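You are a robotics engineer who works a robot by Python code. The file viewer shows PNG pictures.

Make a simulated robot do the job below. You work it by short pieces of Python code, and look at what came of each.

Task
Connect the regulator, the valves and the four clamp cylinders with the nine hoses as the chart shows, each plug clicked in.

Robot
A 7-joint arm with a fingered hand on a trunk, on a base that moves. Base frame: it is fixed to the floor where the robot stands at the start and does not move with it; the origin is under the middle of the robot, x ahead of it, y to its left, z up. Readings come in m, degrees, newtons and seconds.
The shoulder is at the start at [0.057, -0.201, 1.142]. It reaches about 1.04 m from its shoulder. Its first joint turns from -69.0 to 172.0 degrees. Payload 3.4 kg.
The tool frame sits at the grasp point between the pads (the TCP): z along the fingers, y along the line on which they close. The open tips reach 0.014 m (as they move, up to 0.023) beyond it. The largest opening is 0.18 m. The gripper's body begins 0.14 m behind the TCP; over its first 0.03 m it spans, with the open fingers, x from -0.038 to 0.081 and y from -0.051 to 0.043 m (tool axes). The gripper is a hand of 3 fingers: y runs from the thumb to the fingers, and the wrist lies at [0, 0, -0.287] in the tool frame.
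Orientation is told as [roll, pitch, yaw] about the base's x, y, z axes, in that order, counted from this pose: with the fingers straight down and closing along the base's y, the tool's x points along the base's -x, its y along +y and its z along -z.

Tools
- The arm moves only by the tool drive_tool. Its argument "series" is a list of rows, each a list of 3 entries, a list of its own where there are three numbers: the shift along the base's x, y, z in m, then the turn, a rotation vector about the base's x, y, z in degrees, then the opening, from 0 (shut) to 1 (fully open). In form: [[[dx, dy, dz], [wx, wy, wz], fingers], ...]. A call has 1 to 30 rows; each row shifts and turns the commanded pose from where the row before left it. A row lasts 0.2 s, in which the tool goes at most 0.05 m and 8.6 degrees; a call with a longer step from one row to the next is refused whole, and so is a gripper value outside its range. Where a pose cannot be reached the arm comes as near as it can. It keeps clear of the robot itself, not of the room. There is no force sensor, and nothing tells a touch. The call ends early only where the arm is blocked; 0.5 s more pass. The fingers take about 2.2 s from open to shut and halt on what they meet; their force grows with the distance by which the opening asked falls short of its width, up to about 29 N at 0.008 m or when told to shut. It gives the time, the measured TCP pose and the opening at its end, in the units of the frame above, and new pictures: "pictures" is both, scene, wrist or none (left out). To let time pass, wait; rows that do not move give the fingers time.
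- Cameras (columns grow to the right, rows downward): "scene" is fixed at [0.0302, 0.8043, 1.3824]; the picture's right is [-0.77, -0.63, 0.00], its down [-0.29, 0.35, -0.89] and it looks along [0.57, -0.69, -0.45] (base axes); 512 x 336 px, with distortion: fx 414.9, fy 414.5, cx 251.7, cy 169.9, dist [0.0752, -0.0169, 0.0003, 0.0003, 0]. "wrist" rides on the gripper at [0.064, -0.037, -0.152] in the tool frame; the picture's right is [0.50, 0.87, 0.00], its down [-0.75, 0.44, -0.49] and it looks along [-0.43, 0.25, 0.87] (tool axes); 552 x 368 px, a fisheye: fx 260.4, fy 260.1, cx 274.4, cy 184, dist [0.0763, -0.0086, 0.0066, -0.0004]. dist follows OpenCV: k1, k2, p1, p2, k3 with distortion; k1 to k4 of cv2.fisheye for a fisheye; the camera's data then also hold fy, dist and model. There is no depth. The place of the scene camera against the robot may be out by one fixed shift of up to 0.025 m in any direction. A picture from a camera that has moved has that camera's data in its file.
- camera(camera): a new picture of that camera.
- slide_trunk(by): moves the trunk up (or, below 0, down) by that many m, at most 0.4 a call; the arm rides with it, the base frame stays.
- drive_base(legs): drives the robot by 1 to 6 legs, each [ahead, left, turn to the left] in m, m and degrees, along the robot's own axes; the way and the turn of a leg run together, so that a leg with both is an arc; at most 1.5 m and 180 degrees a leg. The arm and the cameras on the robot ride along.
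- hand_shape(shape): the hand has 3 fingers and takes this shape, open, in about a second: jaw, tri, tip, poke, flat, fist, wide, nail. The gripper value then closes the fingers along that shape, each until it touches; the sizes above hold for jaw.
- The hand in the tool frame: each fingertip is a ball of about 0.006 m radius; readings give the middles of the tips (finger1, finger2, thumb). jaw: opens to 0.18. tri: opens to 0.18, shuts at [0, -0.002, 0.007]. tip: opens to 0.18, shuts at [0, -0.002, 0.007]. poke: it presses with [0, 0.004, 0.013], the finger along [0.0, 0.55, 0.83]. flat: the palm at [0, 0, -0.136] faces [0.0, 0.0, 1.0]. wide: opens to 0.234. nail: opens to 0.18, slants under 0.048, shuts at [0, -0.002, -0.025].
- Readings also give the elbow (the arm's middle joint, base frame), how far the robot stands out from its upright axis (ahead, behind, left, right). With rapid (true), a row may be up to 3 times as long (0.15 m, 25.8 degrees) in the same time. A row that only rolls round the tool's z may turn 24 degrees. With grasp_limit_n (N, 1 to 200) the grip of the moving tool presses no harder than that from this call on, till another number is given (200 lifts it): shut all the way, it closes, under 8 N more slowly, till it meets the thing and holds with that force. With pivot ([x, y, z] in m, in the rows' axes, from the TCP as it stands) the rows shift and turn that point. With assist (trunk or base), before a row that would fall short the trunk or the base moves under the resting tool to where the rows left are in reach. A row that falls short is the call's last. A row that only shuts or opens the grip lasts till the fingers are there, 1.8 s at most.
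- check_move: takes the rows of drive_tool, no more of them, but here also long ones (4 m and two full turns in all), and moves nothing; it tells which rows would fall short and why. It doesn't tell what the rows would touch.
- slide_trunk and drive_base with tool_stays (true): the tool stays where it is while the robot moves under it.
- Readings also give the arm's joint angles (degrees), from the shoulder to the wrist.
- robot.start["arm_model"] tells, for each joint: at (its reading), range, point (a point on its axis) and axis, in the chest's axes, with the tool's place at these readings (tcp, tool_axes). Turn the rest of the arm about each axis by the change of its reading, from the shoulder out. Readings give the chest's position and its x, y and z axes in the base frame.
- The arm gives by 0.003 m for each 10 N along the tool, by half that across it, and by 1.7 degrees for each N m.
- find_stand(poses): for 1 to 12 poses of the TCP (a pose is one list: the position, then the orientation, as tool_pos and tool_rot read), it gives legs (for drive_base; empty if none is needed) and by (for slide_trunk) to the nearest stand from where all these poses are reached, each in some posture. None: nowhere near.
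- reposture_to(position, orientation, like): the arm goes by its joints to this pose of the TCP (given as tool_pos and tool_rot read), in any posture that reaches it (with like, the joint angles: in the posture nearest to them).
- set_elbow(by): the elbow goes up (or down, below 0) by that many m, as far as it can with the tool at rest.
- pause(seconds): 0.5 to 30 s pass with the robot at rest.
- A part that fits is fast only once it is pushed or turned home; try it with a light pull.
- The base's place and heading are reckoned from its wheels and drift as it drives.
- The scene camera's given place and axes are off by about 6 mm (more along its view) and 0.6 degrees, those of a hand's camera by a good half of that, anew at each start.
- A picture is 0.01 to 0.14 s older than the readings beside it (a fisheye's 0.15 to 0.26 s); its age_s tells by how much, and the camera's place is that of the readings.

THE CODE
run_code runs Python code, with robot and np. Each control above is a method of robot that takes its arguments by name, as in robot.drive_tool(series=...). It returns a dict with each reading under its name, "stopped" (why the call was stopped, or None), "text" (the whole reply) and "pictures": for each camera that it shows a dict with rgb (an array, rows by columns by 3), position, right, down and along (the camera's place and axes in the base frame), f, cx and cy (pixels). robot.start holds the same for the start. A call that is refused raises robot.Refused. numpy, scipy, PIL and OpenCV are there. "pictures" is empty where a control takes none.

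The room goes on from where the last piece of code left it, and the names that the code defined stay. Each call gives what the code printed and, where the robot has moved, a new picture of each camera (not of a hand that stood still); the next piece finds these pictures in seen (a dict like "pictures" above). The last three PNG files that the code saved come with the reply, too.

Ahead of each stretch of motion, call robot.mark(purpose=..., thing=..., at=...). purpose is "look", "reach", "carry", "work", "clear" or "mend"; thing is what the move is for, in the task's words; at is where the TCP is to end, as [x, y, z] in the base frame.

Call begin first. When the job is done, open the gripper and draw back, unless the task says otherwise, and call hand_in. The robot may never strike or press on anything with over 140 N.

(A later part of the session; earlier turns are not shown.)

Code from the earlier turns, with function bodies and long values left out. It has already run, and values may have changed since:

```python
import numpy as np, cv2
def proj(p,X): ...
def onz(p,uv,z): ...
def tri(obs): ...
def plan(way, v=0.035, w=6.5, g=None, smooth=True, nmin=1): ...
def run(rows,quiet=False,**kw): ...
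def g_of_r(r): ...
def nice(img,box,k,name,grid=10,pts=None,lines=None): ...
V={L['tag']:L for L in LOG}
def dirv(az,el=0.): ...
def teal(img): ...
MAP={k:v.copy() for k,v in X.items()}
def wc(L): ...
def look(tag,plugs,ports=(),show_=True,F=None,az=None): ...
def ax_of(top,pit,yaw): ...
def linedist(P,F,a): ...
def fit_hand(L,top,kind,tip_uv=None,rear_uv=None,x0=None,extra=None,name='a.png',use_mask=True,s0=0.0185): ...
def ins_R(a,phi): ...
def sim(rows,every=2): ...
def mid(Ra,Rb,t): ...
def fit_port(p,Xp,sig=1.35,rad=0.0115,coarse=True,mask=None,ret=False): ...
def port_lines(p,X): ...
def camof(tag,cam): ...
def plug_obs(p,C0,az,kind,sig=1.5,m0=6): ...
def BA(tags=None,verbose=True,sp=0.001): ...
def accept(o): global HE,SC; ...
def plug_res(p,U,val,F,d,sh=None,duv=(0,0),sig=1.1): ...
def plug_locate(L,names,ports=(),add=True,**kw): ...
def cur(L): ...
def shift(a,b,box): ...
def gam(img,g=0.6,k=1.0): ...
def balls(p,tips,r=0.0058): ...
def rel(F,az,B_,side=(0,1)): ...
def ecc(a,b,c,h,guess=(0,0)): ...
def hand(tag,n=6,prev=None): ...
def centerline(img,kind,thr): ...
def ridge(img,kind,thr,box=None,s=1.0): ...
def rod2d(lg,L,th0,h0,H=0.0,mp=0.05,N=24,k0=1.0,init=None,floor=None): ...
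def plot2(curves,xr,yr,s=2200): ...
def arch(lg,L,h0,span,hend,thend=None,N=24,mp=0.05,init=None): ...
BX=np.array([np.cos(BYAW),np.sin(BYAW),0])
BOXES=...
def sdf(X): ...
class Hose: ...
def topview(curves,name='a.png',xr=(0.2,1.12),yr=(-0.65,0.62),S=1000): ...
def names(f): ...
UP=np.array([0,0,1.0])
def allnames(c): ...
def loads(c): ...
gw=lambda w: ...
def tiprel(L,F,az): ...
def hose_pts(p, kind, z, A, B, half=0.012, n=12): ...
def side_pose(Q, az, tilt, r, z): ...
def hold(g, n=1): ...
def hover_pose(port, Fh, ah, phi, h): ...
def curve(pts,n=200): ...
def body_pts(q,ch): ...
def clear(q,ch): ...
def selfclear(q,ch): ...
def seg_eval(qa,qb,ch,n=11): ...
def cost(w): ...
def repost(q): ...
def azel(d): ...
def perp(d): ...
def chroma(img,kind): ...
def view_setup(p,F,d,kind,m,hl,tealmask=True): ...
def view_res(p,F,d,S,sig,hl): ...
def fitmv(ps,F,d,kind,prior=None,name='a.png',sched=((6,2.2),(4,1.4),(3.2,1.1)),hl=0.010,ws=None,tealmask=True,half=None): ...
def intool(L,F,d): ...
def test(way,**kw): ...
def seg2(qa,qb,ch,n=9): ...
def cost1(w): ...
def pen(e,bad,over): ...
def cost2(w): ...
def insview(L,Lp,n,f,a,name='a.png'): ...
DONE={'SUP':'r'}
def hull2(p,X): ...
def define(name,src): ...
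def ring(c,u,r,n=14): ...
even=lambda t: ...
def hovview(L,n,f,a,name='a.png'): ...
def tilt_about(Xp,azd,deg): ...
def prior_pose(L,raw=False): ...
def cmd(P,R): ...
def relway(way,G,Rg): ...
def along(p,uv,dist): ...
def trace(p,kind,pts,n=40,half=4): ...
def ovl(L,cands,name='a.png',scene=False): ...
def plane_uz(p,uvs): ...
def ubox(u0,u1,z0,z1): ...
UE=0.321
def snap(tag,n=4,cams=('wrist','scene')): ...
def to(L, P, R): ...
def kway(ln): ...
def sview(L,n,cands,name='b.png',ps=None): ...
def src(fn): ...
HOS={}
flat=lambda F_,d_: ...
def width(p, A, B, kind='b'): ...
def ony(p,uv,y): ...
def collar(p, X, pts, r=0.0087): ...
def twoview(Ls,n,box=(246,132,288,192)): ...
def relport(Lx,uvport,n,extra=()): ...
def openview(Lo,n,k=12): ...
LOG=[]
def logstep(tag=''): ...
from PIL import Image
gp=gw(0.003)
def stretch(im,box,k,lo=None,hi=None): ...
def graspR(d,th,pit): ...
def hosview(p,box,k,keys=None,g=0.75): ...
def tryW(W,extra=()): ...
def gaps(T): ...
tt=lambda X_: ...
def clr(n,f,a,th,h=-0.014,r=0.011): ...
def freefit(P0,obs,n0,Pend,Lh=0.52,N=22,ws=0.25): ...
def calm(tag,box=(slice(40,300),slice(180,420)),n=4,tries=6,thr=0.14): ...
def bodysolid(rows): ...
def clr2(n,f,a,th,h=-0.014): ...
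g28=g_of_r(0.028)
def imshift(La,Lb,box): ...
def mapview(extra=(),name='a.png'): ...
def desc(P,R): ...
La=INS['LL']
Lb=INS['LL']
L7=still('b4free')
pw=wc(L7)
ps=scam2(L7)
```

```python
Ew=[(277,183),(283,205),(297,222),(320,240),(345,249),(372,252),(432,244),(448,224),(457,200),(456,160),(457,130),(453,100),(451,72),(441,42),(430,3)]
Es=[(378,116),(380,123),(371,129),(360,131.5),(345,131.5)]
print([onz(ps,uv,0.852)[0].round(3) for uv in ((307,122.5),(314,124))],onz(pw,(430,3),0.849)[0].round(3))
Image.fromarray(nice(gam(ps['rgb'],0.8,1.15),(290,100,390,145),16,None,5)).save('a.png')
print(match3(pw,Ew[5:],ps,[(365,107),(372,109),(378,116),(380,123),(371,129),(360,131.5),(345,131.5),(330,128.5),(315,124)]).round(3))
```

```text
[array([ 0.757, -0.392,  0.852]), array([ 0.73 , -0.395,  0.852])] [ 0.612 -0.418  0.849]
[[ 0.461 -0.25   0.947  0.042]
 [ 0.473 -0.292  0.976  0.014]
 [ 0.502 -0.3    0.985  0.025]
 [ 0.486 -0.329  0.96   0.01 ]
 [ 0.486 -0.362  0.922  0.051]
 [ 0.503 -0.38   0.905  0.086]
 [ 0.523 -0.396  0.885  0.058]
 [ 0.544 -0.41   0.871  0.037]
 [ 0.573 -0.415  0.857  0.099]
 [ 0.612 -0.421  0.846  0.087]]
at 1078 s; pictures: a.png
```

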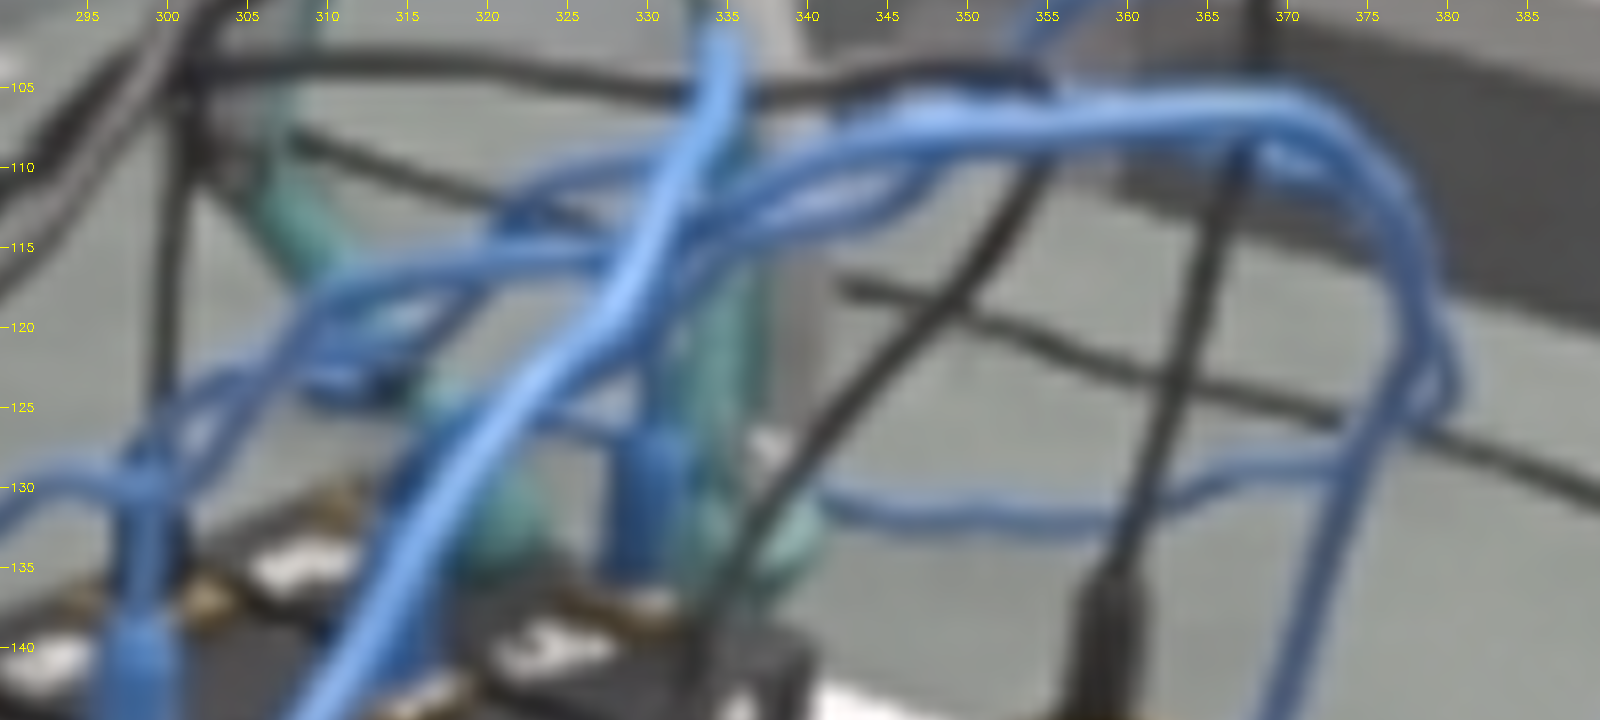

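```python
P0=[MAP['4A']+UP*0.029,(0.56,-0.22,0.99),(0.52,-0.26,1.0),(0.486,-0.329,0.96),(0.503,-0.38,0.905),(0.573,-0.415,0.857),(0.612,-0.42,0.849),(0.727,-0.395,0.852)]
Es=[(369,110),(378,116),(380.3,123),(372,128.5),(366,129.3),(360,132),(350,131.7),(343,131.3),(327,126.5),(323,125.3)]
XB=freefit(P0,[(pw,Ew),(ps,Es)],'4A',np.array([0.727,-0.395,0.852]))
s=np.r_[0,np.cumsum(np.linalg.norm(np.diff(XB,axis=0),axis=1))]; print(np.c_[XB,s].round(3))
print(type(LOG),len(LOG)); print(LOG[-1] if isinstance(LOG,list) else list(LOG)[-5:])
print(list(V.keys())[-40:])
```

```text
len 0.526 cost 18.8
[[ 0.569 -0.209  0.941  0.   ]
 [ 0.563 -0.205  0.963  0.023]
 [ 0.549 -0.214  0.979  0.046]
 [ 0.533 -0.23   0.987  0.07 ]
 [ 0.518 -0.248  0.989  0.094]
 [ 0.503 -0.266  0.989  0.118]
 [ 0.49  -0.286  0.985  0.142]
 [ 0.484 -0.308  0.975  0.166]
 [ 0.482 -0.328  0.962  0.19 ]
 [ 0.481 -0.344  0.944  0.214]
 [ 0.483 -0.359  0.925  0.238]
 [ 0.493 -0.375  0.911  0.262]
 [ 0.508 -0.388  0.897  0.286]
 [ 0.526 -0.397  0.883  0.31 ]
 [ 0.545 -0.408  0.873  0.334]
 [ 0.564 -0.414  0.86   0.358]
 [ 0.586 -0.418  0.852  0.382]
 [ 0.61  -0.419  0.848  0.406]
 [ 0.633 -0.416  0.848  0.43 ]
 [ 0.657 -0.413  0.848  0.454]
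 [ 0.681 -0.409  0.849  0.478]
 [ 0.704 -0.403  0.85   0.502]
 [ 0.727 -0.395  0.851  0.526]]
<class 'list'> 187
{'tag': 'b4free', 'p': array([ 0.569 , -0.2119,  0.9304]), 'R': array([[ 0.56458757, -0.81390406, -0.13711695],
       [-0.82455935, -0.54881782, -0.1374805 ],
       [ 0.03664371,  0.19068085, -0.98096792]]), 'tips': array([[ 0.0191,  0.0108,  0.008 ],
       [-0.0195,  0.0109,  0.0073],
       [ 0.0003, -0.0225,  0.0071]]), 'q': array([  51.9,   40.7,  -54.3,   76.9,   56.9, -101.9,  172. ]), 'stand': 2, 'wrist': {'position': array([ 0.6561, -0.2227,  1.0755]), 'right': array([-0.4228, -0.887 ,  0.1852]), 'down': array([-0.7114,  0.4515,  0.5386]), 'along': array([-0.5614,  0.096 , -0.822 ]), 'f': 260.4, 'cx': 274.4, 'cy': 184.0, 'fy': 260.1, 'dist': array([ 0.0763, -0.0086,  0.0066, -0.0004]), 'model': 'fisheye', 'age_s': 0.195, 'rgb': array([[[1, 0, 1],
        [1, 0, 0],
        [1, 0, 1],
        ...,
        [0, 0, 0],
        [1, 0, 0],
        [1, 0, 0]],

       [[1, 0, 0],
        [1, 0, 1],
        [0, 0, 0],
        ...,
        [0, 0, 1],
        [0, 0, 0],
        [1, 1, 1]],

       [[0, 0, 1],
        [0, 0, 0],
        [0, 0, 0],
        ...,
        [0, 0, 0],
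        [1, 1, 1],
        [1, 0, 0]],

       ...,

       [[1, 0, 0],
        [0, 0, 0],
        [0, 0, 0],
        ...,
        [1, 0, 0],
        [1, 1, 1],
        [0, 0, 0]],

       [[0, 0, 0],
        [0, 0, 0],
        [0, 0, 0],
        ...,
        [1, 1, 1],
        [0, 0, 0],
        [0, 0, 0]],

       [[0, 0, 0],
        [0, 0, 0],
        [0, 0, 0],
        ...,
        [0, 1, 0],
        [1, 1, 0],
        [0, 1, 0]]], shape=(368, 552, 3), dtype=uint8)}, 'scene': {'position': array([0.0301, 0.8043, 1.3824]), 'right': array([-0.7728, -0.6347,  0.    ]), 'down': array([-0.2877,  0.3502, -0.8914]), 'along': array([ 0.5658, -0.6888, -0.4532]), 'f': 414.9, 'cx': 251.7, 'cy': 169.9, 'fy': 414.5, 'dist': array([ 0.0752, -0.0169,  0.0003,  0.0003,  0.    ]), 'model': 'radial', 'age_s': 0.1, 'rgb': array([[[114, 116, 118],
        [114, 117, 118],
        [114, 116, 118],
        ...,
        [206, 203, 198],
        [183, 180, 177],
        [131, 128, 125]],

       [[113, 116, 117],
        [114, 117, 118],
        [115, 117, 118],
        ...,
        [140, 137, 133],
        [107, 104, 101],
        [ 72,  69,  68]],

       [[114, 117, 118],
        [113, 116, 117],
        [114, 117, 117],
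        ...,
        [ 82,  79,  76],
        [ 59,  56,  52],
        [ 48,  44,  39]],

       ...,

       [[ 66,  67,  68],
        [ 65,  67,  67],
        [ 65,  67,  68],
        ...,
        [ 30,  29,  29],
        [ 29,  28,  28],
        [ 29,  28,  28]],

       [[ 66,  66,  67],
        [ 66,  67,  67],
        [ 66,  67,  68],
        ...,
        [ 30,  28,  28],
        [ 28,  26,  27],
        [ 28,  27,  28]],

       [[ 66,  66,  68],
        [ 66,  67,  67],
        [ 66,  66,  66],
        ...,
        [ 30,  29,  28],
        [ 29,  27,  28],
        [ 29,  27,  28]]], shape=(336, 512, 3), dtype=uint8)}, 'g': 0.17777777777777778, 'cp': array([ 0.57301708, -0.21075387,  0.931514  ]), 'cR': array([[ 0.56479438, -0.81373103, -0.1372921 ],
       [-0.82433086, -0.54854399, -0.13992187],
       [ 0.03854801,  0.1922012 , -0.98059816]]), 'P': array([ 0.57095181, -0.2059878 ,  0.93092342]), 'Rt': array([[ 0.56320916, -0.81471263, -0.13798104],
       [-0.82549439, -0.54731324, -0.13786672],
       [ 0.03680291,  0.19155037, -0.98079254]]), 'obs': {'4B': array([240.87239237,  83.90899359])}}
['fe3', 'pin3', 'pin3b', 'sw3', 'sl3', 'fe3b', 'pin3c', 'b3h2', 'unw', 'unw2', 'b3h3', 'b3h4', 'hovRC', 'oRC', 'k3a', 'pin4', 'drag4', 'k3h', 'hov3B', 'o3B', 'fe4', 'pin5', 'sw4', 'rel4', 'k3h2', 'k3h3', 'hovRO', 'oRO', 'b4a', 'pin6', 'drag6', 'b4e', 'pin7', 'b4e2', 'pin8', 'lift4', 'far4', 'b4h', 'b4g', 'b4free']
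at 1078 s; pictures: none, as the robot has not moved
```

```python
ks=['fe3','pin3','pin3b','sw3','sl3','fe3b','pin3c','b3h2','fe4','pin5','sw4','rel4','k3h2','k3h3','pin8','lift4']
for k in ks:
    Pt,Rt=cur(V[k]); print(k,Pt.round(3),'th %.0f'%azel(-Rt[:,1])[0],'z',np.round(azel(Rt[:,2]),0),'r',np.linalg.norm(V[k]['tips'][:,:2],axis=1).round(4)*1e3)
ims=[cv2.resize(V[k]['wrist']['rgb'],(460,306)) for k in ['pin3b','sw3','pin3c','b3h2','pin5','sw4','rel4','k3h2']]
Image.fromarray(np.vstack([np.hstack(ims[:4]),np.hstack(ims[4:])])).save('a.png')
ims=[cv2.resize(V[k]['scene']['rgb'][40:260,260:512],(460,400)) for k in ['pin3b','sw3','pin3c','b3h2','pin5','sw4','rel4','k3h2']]
Image.fromarray(np.vstack([np.hstack(ims[:4]),np.hstack(ims[4:])])).save('b.png')
```

```text
fe3 [ 0.622 -0.354  0.905] th -145 z [-25. -82.] r [22.7 22.9 21.6]
pin3 [ 0.636 -0.357  0.857] th -144 z [-23. -82.] r [9.5 6.  7.1]
pin3b [ 0.614 -0.361  0.903] th -150 z [-24. -83.] r [9.1 4.7 5.7]
sw3 [ 0.259 -0.125  0.849] th 90 z [180. -90.] r [6.4 5.3 2.5]
sl3 [ 0.256 -0.124  0.847] th 82 z [-158.  -90.] r [6.1 4.7 3.6]
fe3b [ 0.503 -0.368  0.904] th 175 z [-130.  -90.] r [21.4 22.2 22.7]
pin3c [ 0.49  -0.379  0.855] th 169 z [-86. -90.] r [7.5 7.8 4.9]
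b3h2 [ 0.239 -0.126  0.857] th 170 z [  7. -90.] r [28.3 24.8 23.8]
fe4 [ 0.597 -0.395  0.897] th -177 z [-29. -85.] r [22.5 22.  22.3]
pin5 [ 0.594 -0.391  0.857] th -178 z [-28. -86.] r [8.7 8.  5.8]
sw4 [ 0.299 -0.28   0.9  ] th 62 z [-108.  -90.] r [9.5 8.6 4.6]
rel4 [ 0.303 -0.28   0.886] th 62 z [-178.  -90.] r [29.4 29.3 27.9]
k3h2 [ 0.303 -0.28   0.886] th 62 z [-178.  -90.] r [29.4 29.3 27.9]
k3h3 [ 0.222 -0.294  0.823] th 173 z [172. -90.] r [21.3 22.6 23.5]
pin8 [0.345 0.445 0.816] th -152 z [ -6. -60.] r [10.9  5.8  4.1]
lift4 [0.745 0.385 1.361] th -84 z [ 27. -49.] r [10.9  6.   4.1]
Traceback (most recent call last):
  File "code584", line 6, in <module>
    ims=[cv2.resize(V[k]['scene']['rgb'][40:260,260:512],(460,400)) for k in ['pin3b','sw3','pin3c','b3h2','pin5','sw4','rel4','k3h2']]
                    ~~~~^^^^^^^^^
KeyError: 'scene'
at 1078 s; pictures: a.png
```

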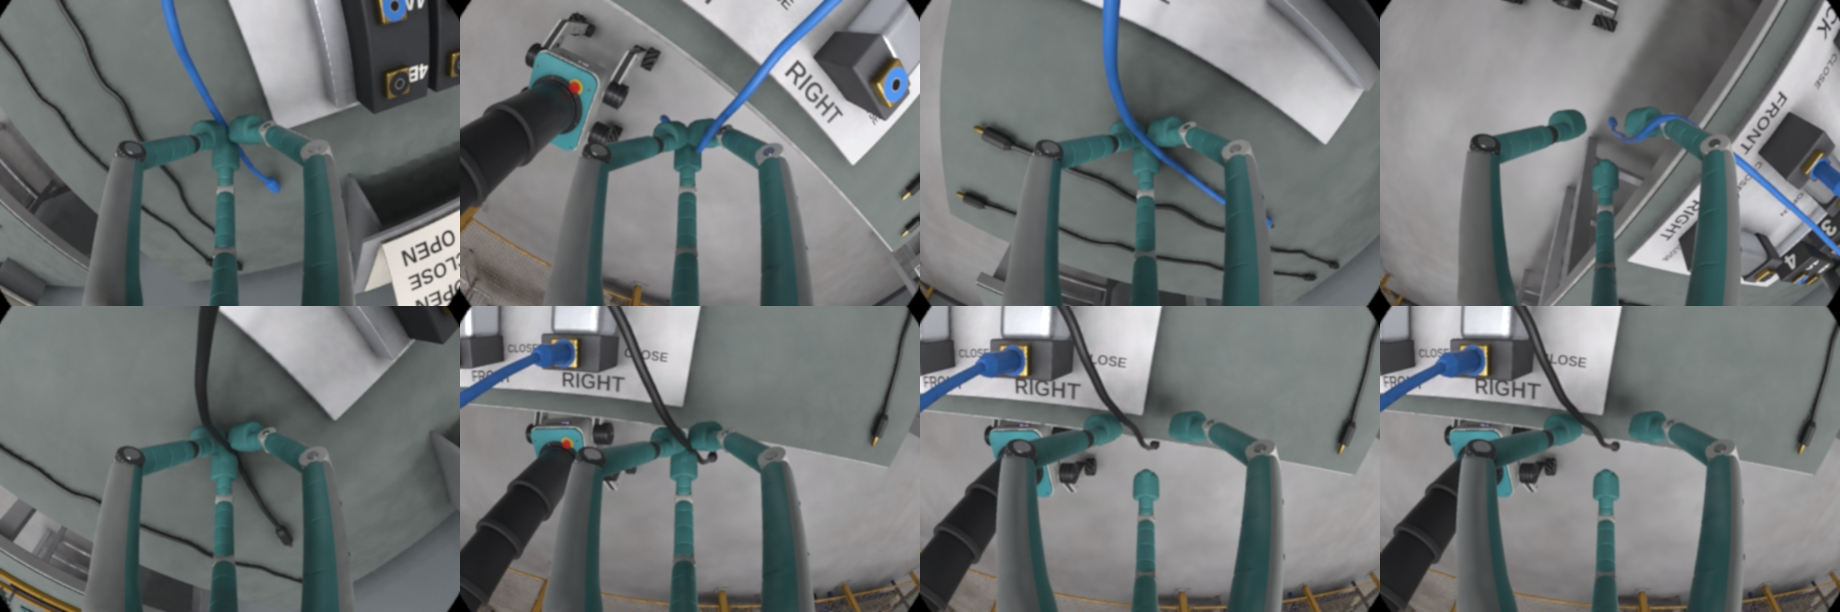

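```python
HOS['B']=XB
Pt,Rt=cur(L7); g22_=g_of_r(0.022)
for ln in (0,4):
  for thf in (190,200):
    print(ln,thf,tryW([(Pt+[0.004,-0.002,0.085],Rt),((0.60,-0.30,1.025),thR(105,-20,4)),((0.592,-0.40,0.975),thR(170,-20,ln)),((0.578,-0.418,0.90),thR(thf,-25,ln)),((0.572,-0.416,0.8553),thR(thf,-25,ln))])[:150])
W=[(Pt+[0.004,-0.002,0.085],Rt),((0.60,-0.30,1.025),thR(105,-20,4)),((0.592,-0.40,0.975),thR(170,-20,3)),((0.578,-0.418,0.90),thR(198,-25,3))]
way=[cmd(np.array(P,float),R)+(g22_,) for P,R in W]; rows=prep(way,box=3,v=0.04); print(bodysolid(rows))
```

```text
0 190 every row is in reach fingertips at the last pose, as now bent (base frame): [[0.577, -0.402, 0.844], [0.583, -0.44, 0.846], [0.548, -0.427, 0.845]]
0 200 every row is in reach fingertips at the last pose, as now bent (base frame): [[0.573, -0.401, 0.844], [0.586, -0.437, 0.846], [0.549, -0.43, 0.845]]
4 190 every row is in reach fingertips at the last pose, as now bent (base frame): [[0.577, -0.402, 0.844], [0.584, -0.44, 0.847], [0.548, -0.427, 0.844]]
4 200 every row is in reach fingertips at the last pose, as now bent (base frame): [[0.574, -0.401, 0.844], [0.586, -0.437, 0.847], [0.549, -0.431, 0.844]]
25 every row is in reach
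fingertips at the last pose, as now bent (base frame): [[0.58, -0.404, 0.889], [0.592, -0.44, 0.891], [0.555, -0.432, 0.889]]
hose  [ 5  5  5  3  9 16 20 25 32 41 52 61 64 66 65 66 68 71 72 74 75 64 45 29 20 18]
solid [  9  15  35  63  85  94  95  97  98 101 105 109 113 116 119 124 131 132 129 123 112  96  74  56  45  41]
body  [-24 -21 -21 -18  -5   6  14  23  34  45  58  71  84  89  88  89  92  97 105 115 122 120 102  87  79  77]
[131 137 142 146 151 153 154 156 159 162 167 173 178 183 190 197 205 215 220 223 220 211 196 178 166 163]
at 1078 s; pictures: scene, wrist
```

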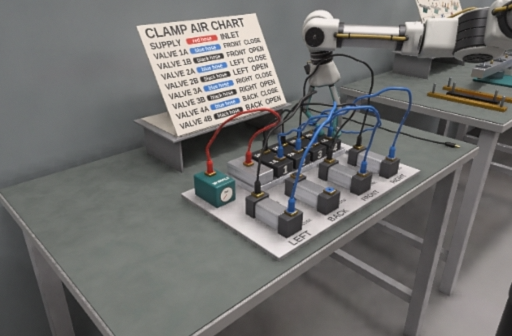

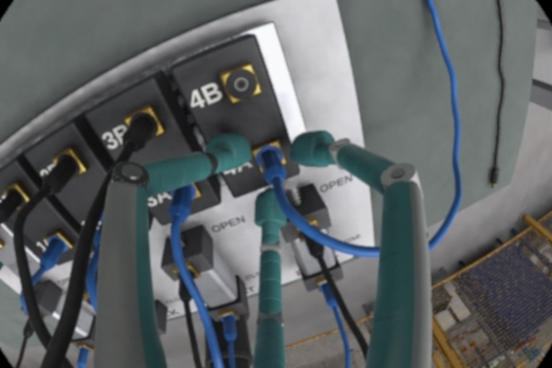

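```python
robot.mark(purpose='reach',thing='free end of the blue hose from VALVE 4A',at=way[-1][0].round(3).tolist())
run(rows); print(spiral())
L8=calm('fe5'); pw=wc(L8); ps=scam2(L8)
def hv(p,X,box,k,col=(255,255,0)):
    return nice(gam(p['rgb'],0.8,1.1),box,k,None,20,lines=[(proj(p,X),col)])
Image.fromarray(np.hstack([hv(pw,XB,(150,0,450,300),3),cv2.copyMakeBorder(hv(ps,XB,(280,60,440,180),6),0,180,0,0,cv2.BORDER_CONSTANT)])).save('a.png')
```

```text
t 1083.8 stopped None pos [0.5763, -0.4232, 0.8968] rot [2.2, -1.9, -71.9] w 0.0327 | err mm [-1.4 -0.  -2. ] deg [0.14 0.04 0.05]
   q [57.4, 51.6, -62.3, 51.9, 72.5, -75.9, -20.8] elbow [0.2187, -0.2974, 1.2623] tip r [21.9 22.3 22.5] z [8.  7.3 7.1]
tips r [21.9 22.3 22.5] az off [-1.  1.  1.]
calm 0 0.02
cap shift [-0.29  0.18] rms 0.20
at 1084 s; pictures: scene, wrist, a.png
```

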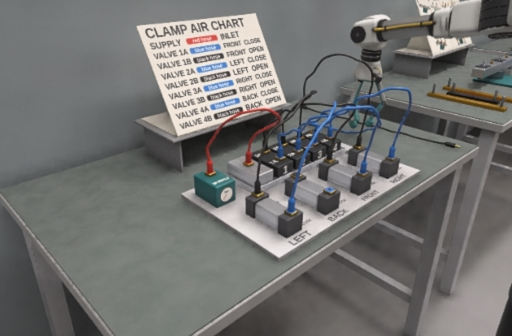

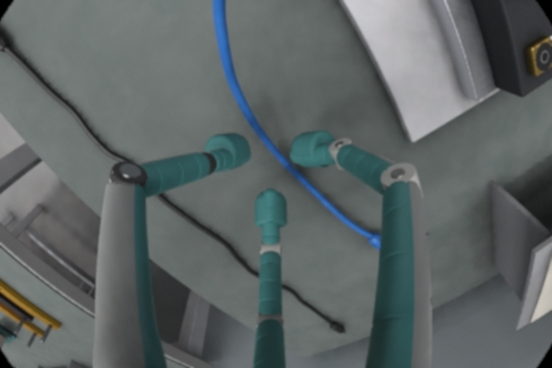

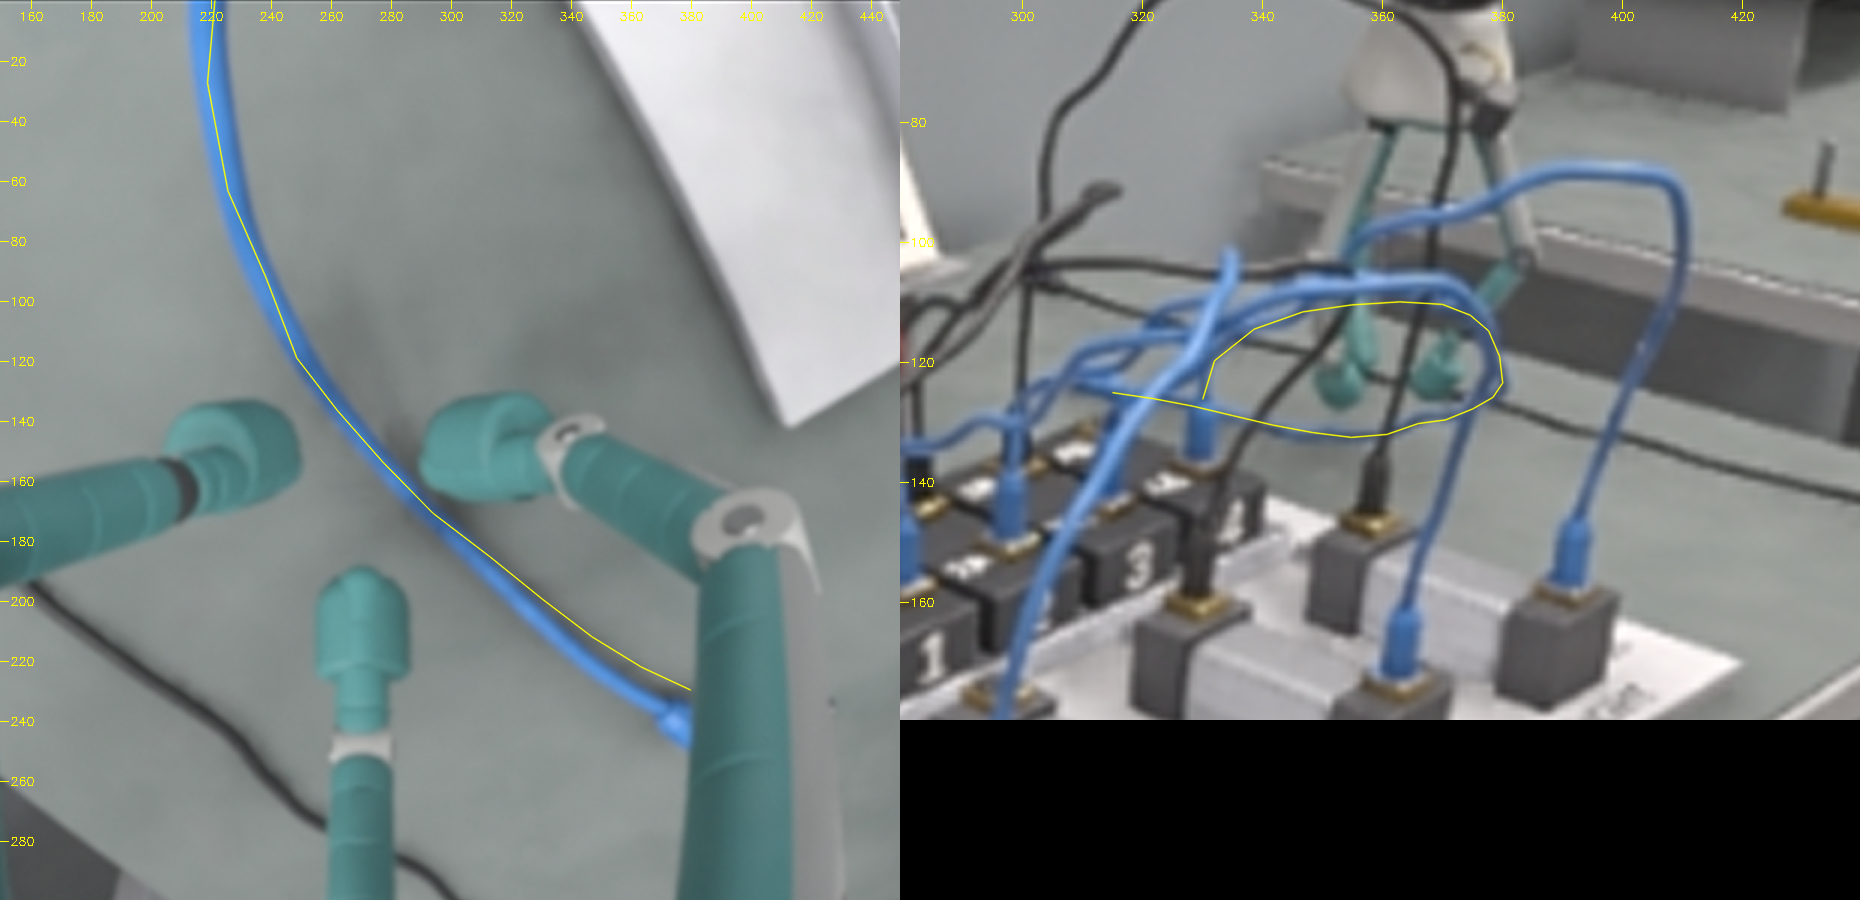

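```python
def trace(p,U,w=9):
    # centre of the blue hose across the curve U
    im=p['rgb'].astype(float); B=np.clip(im[...,2]-im[...,0]-25,0,None); from scipy.ndimage import map_coordinates as mc
    U=np.array(U,float); T=np.gradient(U,axis=0); T/=np.linalg.norm(T,axis=1)[:,None]; N=np.c_[-T[:,1],T[:,0]]; t=np.linspace(-w,w,73); out=[]
    for u,n in zip(U,N):
        q=u+t[:,None]*n; v=mc(B,[q[:,1],q[:,0]],order=1); v=np.clip(v-0.3*v.max(),0,None); out.append(u+n*(t@v)/v.sum())
    return np.array(out)
E2=trace(pw,[(219,5),(219,25),(223,50),(229,72),(239,98),(251,120),(264,137),(278,155),(293,172),(310,191),(330,210),(350,226),(366,236)])
Pe=onz(pw,(369,237.5),0.8515)[0]; print(Pe.round(4))
pw7=wc(L7); XB=freefit(XB,[(pw7,Ew),(ps,Es),(pw,E2)],'4A',Pe,N=26); s=np.r_[0,np.cumsum(np.linalg.norm(np.diff(XB,axis=0),axis=1))]; print(np.c_[XB,s][13:].round(4))
Pt,Rt=cur(L8); print(Pt.round(4))
```

```text
[ 0.7272 -0.4099  0.8515]
len 0.524 cost 18.3
[[ 0.4953 -0.3764  0.9086  0.2651]
 [ 0.5082 -0.3879  0.8973  0.2856]
 [ 0.522  -0.3965  0.8854  0.3058]
 [ 0.5387 -0.4046  0.8782  0.3257]
 [ 0.5549 -0.4102  0.8684  0.3455]
 [ 0.5709 -0.4149  0.8576  0.3653]
 [ 0.5892 -0.4184  0.851   0.3851]
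 [ 0.6088 -0.4195  0.8478  0.4049]
 [ 0.6286 -0.4191  0.8474  0.4248]
 [ 0.6485 -0.4192  0.8479  0.4447]
 [ 0.6683 -0.4183  0.8481  0.4646]
 [ 0.6881 -0.4168  0.8485  0.4844]
 [ 0.7077 -0.4136  0.8491  0.5042]
 [ 0.727  -0.4088  0.8499  0.5241]]
[ 0.5768 -0.4171  0.8974]
at 1084 s; pictures: none, as the robot has not moved
```

```python
Hs=np.array([0.577,-0.4162,0.8553]); Pp=Hs+dirv(78+180)*0.0023; Rp=thR(198,-25,3)
Pp=Pp-np.r_[Rp[:2,2]*0.004,0]
print(Pp.round(4),gp)
way=[to(L8,Pp+UP*0.012,Rp)+(g_of_r(0.019),),to(L8,Pp,Rp)+(g_of_r(0.018),)]
robot.mark(purpose='reach',thing='free end of the blue hose from VALVE 4A',at=way[-1][0].round(3).tolist())
run(plan(way,v=0.016)); print(spiral())
run(hold(gp,4),grasp_limit_n=4); print(spiral())
L9=snap('pin9',n=2); Image.fromarray(np.hstack([nice(gam(V[k]['wrist']['rgb'],0.7,1.1),(225,115,325,215),6,None,10) for k in ('pin9','pin3c','pin5')])).save('a.png')
```

```text
[ 0.5763 -0.4184  0.8553] 0.016666666666666666
t 1085.7 stopped None pos [0.5747, -0.4271, 0.8554] rot [2.4, -2.4, -72.0] w 0.0239 | err mm [-2.5 -2.6 -1.3] deg [-0.13 -0.29 -0.07]
   q [55.8, 47.6, -62.4, 44.3, 71.9, -71.5, -24.3] elbow [0.2322, -0.2776, 1.2497] tip r [18.1 17.5 18.1] z [7.6 7.2 6.4]
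tips r [18.1 17.5 18.1] az off [ 1. -1.  0.]
t 1087.4 stopped None pos [0.5759, -0.425, 0.8567] rot [2.4, -2.1, -72.2] w 0.0002 | err mm [-1.3 -0.5  0. ] deg [ 0.15 -0.19 -0.27]
   q [55.6, 47.9, -62.3, 45.0, 71.9, -71.7, -23.9] elbow [0.2273, -0.2767, 1.2469] tip r [8.2 7.3 3. ] z [9.4 8.9 7.6]
tips r [8.2 7.3 3. ] az off [ 3. -5. 14.]
at 1087 s; pictures: scene, wrist, a.png
```

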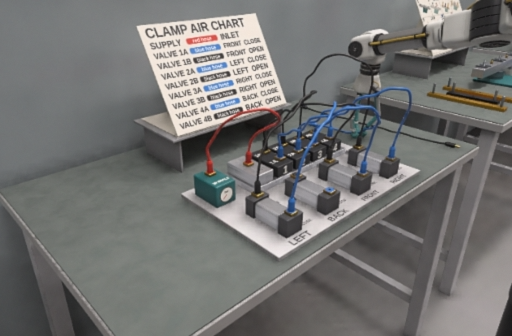

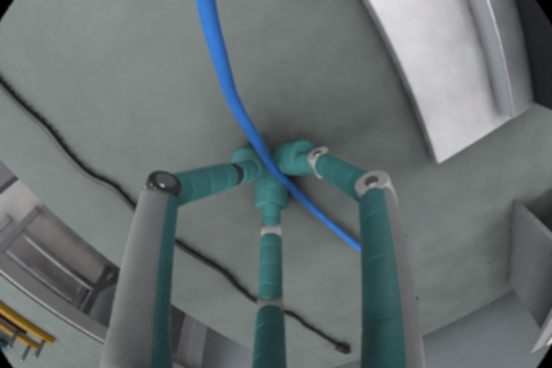

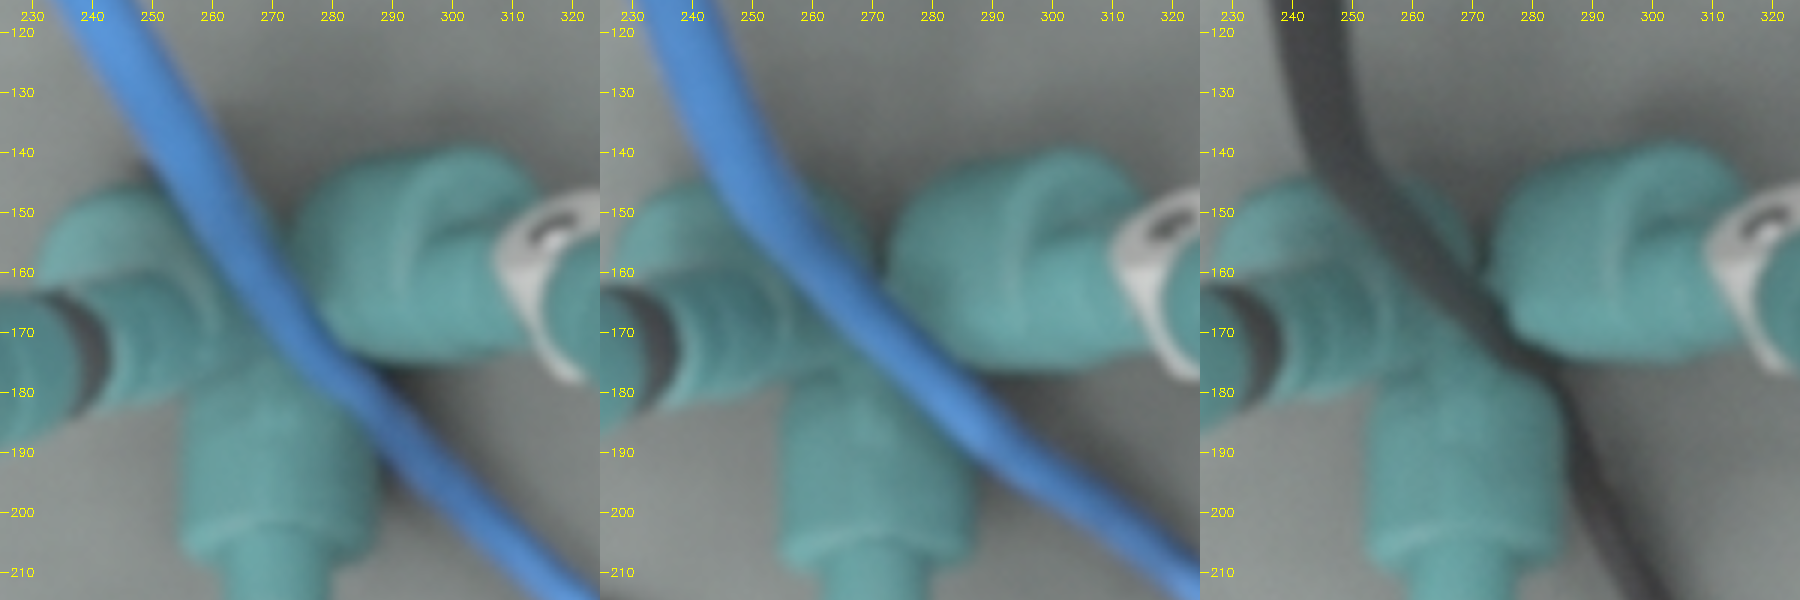

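```python
HOS.pop('B',None)
W=[((0.562,-0.420,0.912),thR(190,-25,2)),((0.49,-0.425,1.0),thR(160)),((0.405,-0.39,1.048),thR(122)),((0.342,-0.335,1.04),thR(88)),((0.314,-0.312,0.975),thR(68)),((0.309,-0.308,0.898),thR(60))]
way=[cmd(np.array(P,float),R)+(gp,) for P,R in W]; rows=prep(way,box=4,v=0.034); print(bodysolid(rows))
```

```text
23 every row is in reach
fingertips at the last pose, as now bent (base frame): [[0.31, -0.322, 0.886], [0.299, -0.315, 0.886], [0.308, -0.312, 0.887]]
hose  [181 181 180 179 180 183 184 183 181 174 166 159 153 147 132 117 102  87  75  66  63  63  64  65]
solid [  0   4  15  34  58  84 108 129 145 159 169 178 184 186 186 179 165 147 126  99  73  54  43  39]
body  [137 136 136 133 129 126 125 125 125 124 124 125 125 123 121 118 114 109 102  97  85  80  77  76]
[121 125 137 155 179 205 229 248 262 272 280 287 291 289 284 276 263 245 221 193 169 151 141 137]
at 1087 s; pictures: scene, wrist
```

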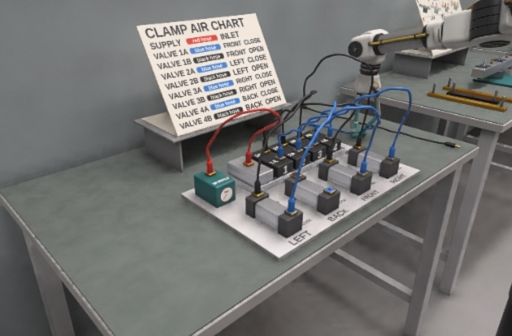

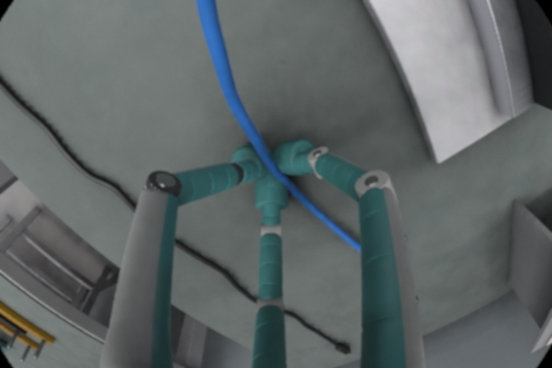

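```python
W=[((0.562,-0.420,0.912),thR(190,-25,2)),((0.49,-0.425,1.0),thR(160)),((0.40,-0.39,1.048),thR(122)),((0.318,-0.335,1.045),thR(85)),((0.295,-0.314,0.985),thR(66)),((0.307,-0.308,0.898),thR(60))]
way=[cmd(np.array(P,float),R)+(gp,) for P,R in W]; rows=prep(way,box=4,v=0.034)
robot.mark(purpose='carry',thing='free end of the blue hose, to hang its plug over the edge',at=way[-1][0].round(3).tolist())
run(rows); print(spiral()); L10=snap('sw5',n=2)
```

```text
24 every row is in reach
fingertips at the last pose, as now bent (base frame): [[0.308, -0.322, 0.886], [0.297, -0.315, 0.886], [0.305, -0.312, 0.887]]
hose  [181 181 180 179 180 182 184 183 182 176 168 162 158 151 138 126 114 102  90  80  71  67  66  65  65]
solid [  0   3  15  33  57  83 107 127 144 157 167 177 183 187 189 188 179 166 151 129 100  74  55  43  40]
body  [137 137 136 133 129 126 125 125 125 125 124 125 127 127 128 128 128 127 123 116 101  88  82  78  77]
t 1093.4 stopped None pos [0.3027, -0.3156, 0.8948] rot [0.0, -0.2, 150.0] w 0.0002 | err mm [-3.8 -2.  -2. ] deg [ 0.1   0.17 -0.09]
   q [36.5, 92.3, -74.2, 121.1, 69.6, -57.5, 155.1] elbow [0.0054, -0.3968, 1.3862] tip r [7.5 6.4 1.8] z [9.5 9.  7.9]
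tips r [7.5 6.4 1.8] az off [ 7. -7. 13.]
at 1094 s; pictures: scene, wrist
```

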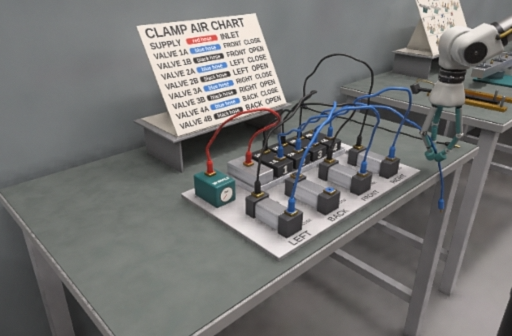

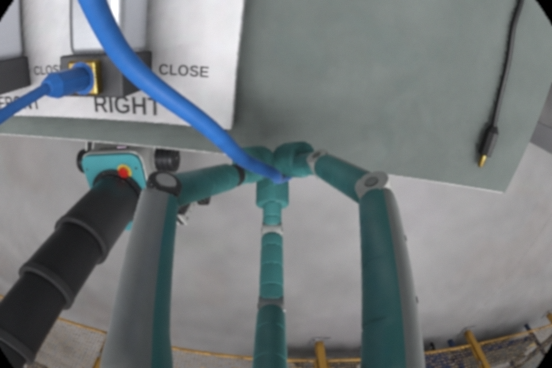

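```python
P_,R_=cmd(np.array([0.309,-0.308,0.888]),thR(66))
robot.mark(purpose='clear',thing='free end of the blue hose',at=P_.round(3).tolist())
run(plan([(P_,R_,g28)],v=0.006)+hold(g28,2),grasp_limit_n=14); print(spiral())
L11=calm('rel5'); pw=wc(L11); ps=scam2(L11)
Image.fromarray(np.hstack([nice(gam(pw['rgb'],0.8,1.1),(150,20,400,260),4,None,20)[:900],nice(gam(ps['rgb'],0.8,1.15),(340,80,490,230),6,None,10)])).save('a.png')
```

```text
t 1095.4 stopped None pos [0.3051, -0.3147, 0.8854] rot [0.0, -0.1, 155.8] w 0.0432 | err mm [-3.4 -1.1 -1.4] deg [ 0.04  0.09 -0.29]
   q [36.0, 91.1, -74.4, 119.7, 69.2, -57.0, 149.0] elbow [0.0137, -0.3942, 1.3789] tip r [29.  27.9 27.8] z [6.8 6.9 7.7]
tips r [29.  27.9 27.8] az off [-2. -0. -1.]
calm 1 0.06
cap shift [-0.86 -0.28] rms 0.21
at 1100 s; pictures: scene, wrist, a.png
```

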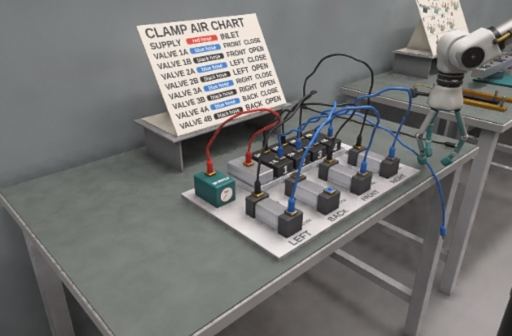

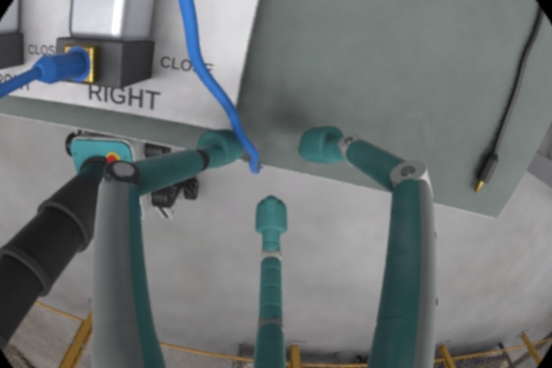

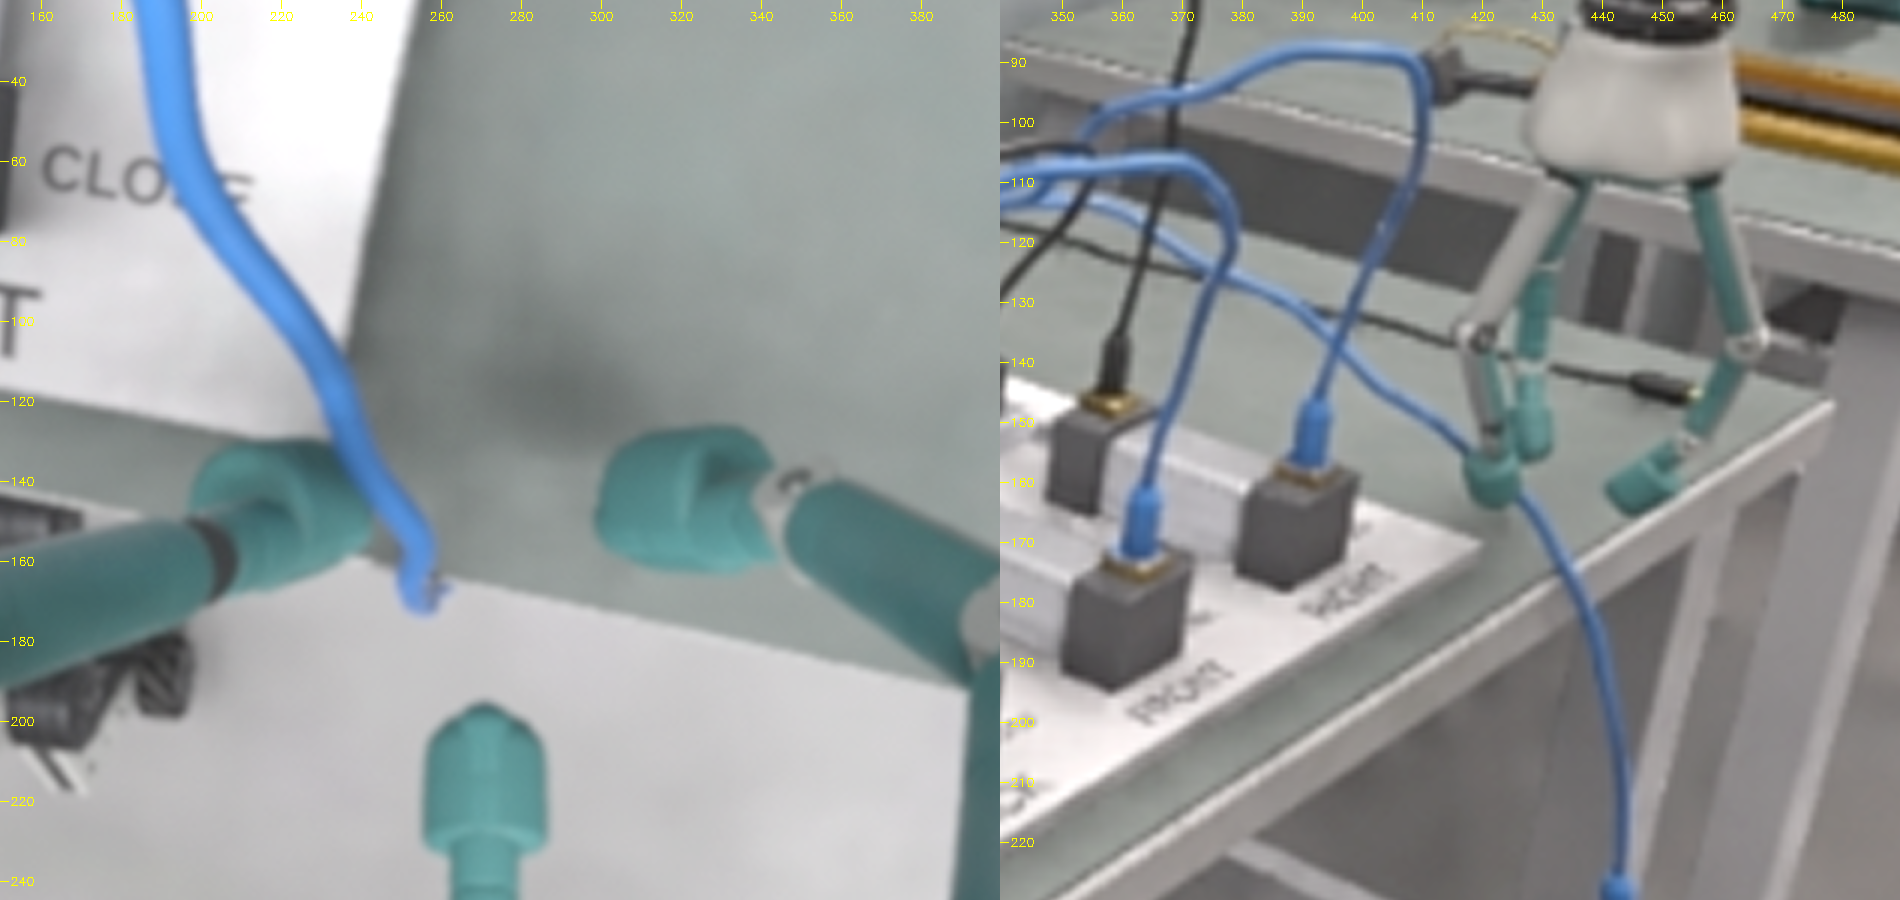

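```python
Es=[(345,114),(355,114),(365,119),(374,124),(384,128),(392,133),(402,144),(410,149),(417,154),(427,163),(433,172),(438,183),(441,196),(443,210),(443,222)]
Ew=[(186,2),(191,30),(194,55),(203,73),(215,88),(226,102),(235,120),(241,136),(250,150),(255,160),(254,168)]
print(match3(pw,Ew,ps,Es).round(4))
Pt,Rt=cur(L11); print(Pt.round(4),(Pt+L11['tips']@Rt.T).round(4))
Image.fromarray(np.hstack([nice(gam(pw['rgb'],0.8,1.1),(220,125,280,185),13,None,5),nice(gam(ps['rgb'],0.8,1.15),(415,200,465,260),13,None,5)])).save('a.png')
```

```text
[[ 0.4008 -0.2685  0.934   0.0587]
 [ 0.3902 -0.2685  0.9258  0.0777]
 [ 0.3793 -0.2678  0.918   0.1015]
 [ 0.3706 -0.2709  0.9127  0.0693]
 [ 0.3626 -0.2759  0.907   0.0665]
 [ 0.3544 -0.2808  0.9012  0.025 ]
 [ 0.3424 -0.2852  0.8933  0.039 ]
 [ 0.3298 -0.2883  0.8846  0.0254]
 [ 0.3161 -0.2938  0.873   0.0329]
 [ 0.3022 -0.2972  0.8583  0.0064]
 [ 0.2868 -0.2962  0.8408  0.0207]]
[ 0.3065 -0.3089  0.8869] [[ 0.3242 -0.332   0.8801]
 [ 0.2788 -0.3118  0.8801]
 [ 0.3177 -0.2835  0.8792]]
at 1100 s; pictures: a.png
```

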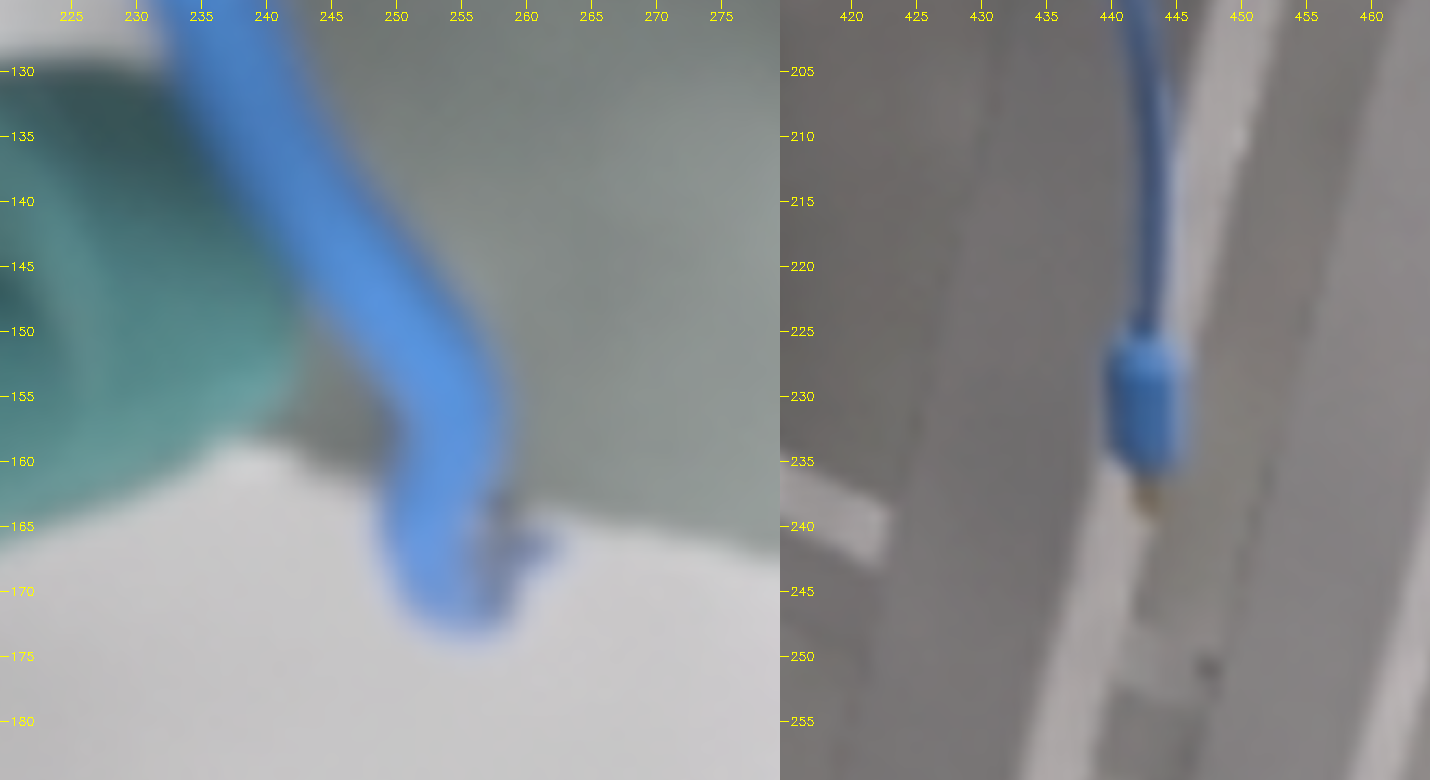

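```python
Rr,e2=tri([(pw,(258,164)),(ps,(442.6,226))]); print(Rr.round(4),e2,'edge dist',UE-Rr@BX)
F0=onz(ps,(442.7,235.5),Rr[2]-0.028)[0]; print(F0.round(4))
print(BOXES if not isinstance(BOXES,dict) else BOXES.keys()); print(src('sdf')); print(BODY); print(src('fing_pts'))
```

```text
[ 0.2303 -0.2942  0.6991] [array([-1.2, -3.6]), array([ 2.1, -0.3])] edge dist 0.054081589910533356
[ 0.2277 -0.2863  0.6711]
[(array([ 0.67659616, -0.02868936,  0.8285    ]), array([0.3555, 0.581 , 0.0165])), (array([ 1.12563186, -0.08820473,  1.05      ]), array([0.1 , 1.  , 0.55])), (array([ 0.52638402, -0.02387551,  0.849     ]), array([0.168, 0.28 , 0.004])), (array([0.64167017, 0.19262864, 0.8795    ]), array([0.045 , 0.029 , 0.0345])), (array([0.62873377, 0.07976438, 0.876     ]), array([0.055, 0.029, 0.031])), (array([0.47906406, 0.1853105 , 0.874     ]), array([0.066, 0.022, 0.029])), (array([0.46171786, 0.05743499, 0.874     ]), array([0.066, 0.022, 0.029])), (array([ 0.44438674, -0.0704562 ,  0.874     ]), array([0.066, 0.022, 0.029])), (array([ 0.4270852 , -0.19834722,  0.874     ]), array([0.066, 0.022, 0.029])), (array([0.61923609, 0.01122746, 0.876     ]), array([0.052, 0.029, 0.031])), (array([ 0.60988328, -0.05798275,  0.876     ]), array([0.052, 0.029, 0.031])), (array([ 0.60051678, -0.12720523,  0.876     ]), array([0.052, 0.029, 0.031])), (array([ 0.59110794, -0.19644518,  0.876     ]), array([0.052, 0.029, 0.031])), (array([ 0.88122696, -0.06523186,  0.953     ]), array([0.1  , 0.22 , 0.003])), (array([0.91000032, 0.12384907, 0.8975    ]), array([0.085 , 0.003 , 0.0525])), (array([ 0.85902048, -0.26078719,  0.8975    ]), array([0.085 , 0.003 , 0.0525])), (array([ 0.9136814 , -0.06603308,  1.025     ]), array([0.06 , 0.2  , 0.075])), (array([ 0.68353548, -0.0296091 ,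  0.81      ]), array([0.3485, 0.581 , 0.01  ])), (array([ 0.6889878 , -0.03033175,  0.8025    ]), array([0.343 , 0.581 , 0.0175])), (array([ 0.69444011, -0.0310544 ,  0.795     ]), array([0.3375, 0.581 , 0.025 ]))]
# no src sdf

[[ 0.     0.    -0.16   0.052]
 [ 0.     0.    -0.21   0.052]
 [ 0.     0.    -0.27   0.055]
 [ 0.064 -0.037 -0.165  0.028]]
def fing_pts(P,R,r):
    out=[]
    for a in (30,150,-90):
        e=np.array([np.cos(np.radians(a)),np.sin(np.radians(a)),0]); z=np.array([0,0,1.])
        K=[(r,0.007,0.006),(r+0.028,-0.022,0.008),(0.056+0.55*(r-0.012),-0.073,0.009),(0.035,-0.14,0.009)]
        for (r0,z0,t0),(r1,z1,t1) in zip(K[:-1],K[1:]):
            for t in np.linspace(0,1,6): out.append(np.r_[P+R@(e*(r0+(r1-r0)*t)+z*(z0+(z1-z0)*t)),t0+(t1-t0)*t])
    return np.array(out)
at 1100 s; pictures: none, as the robot has not moved
```

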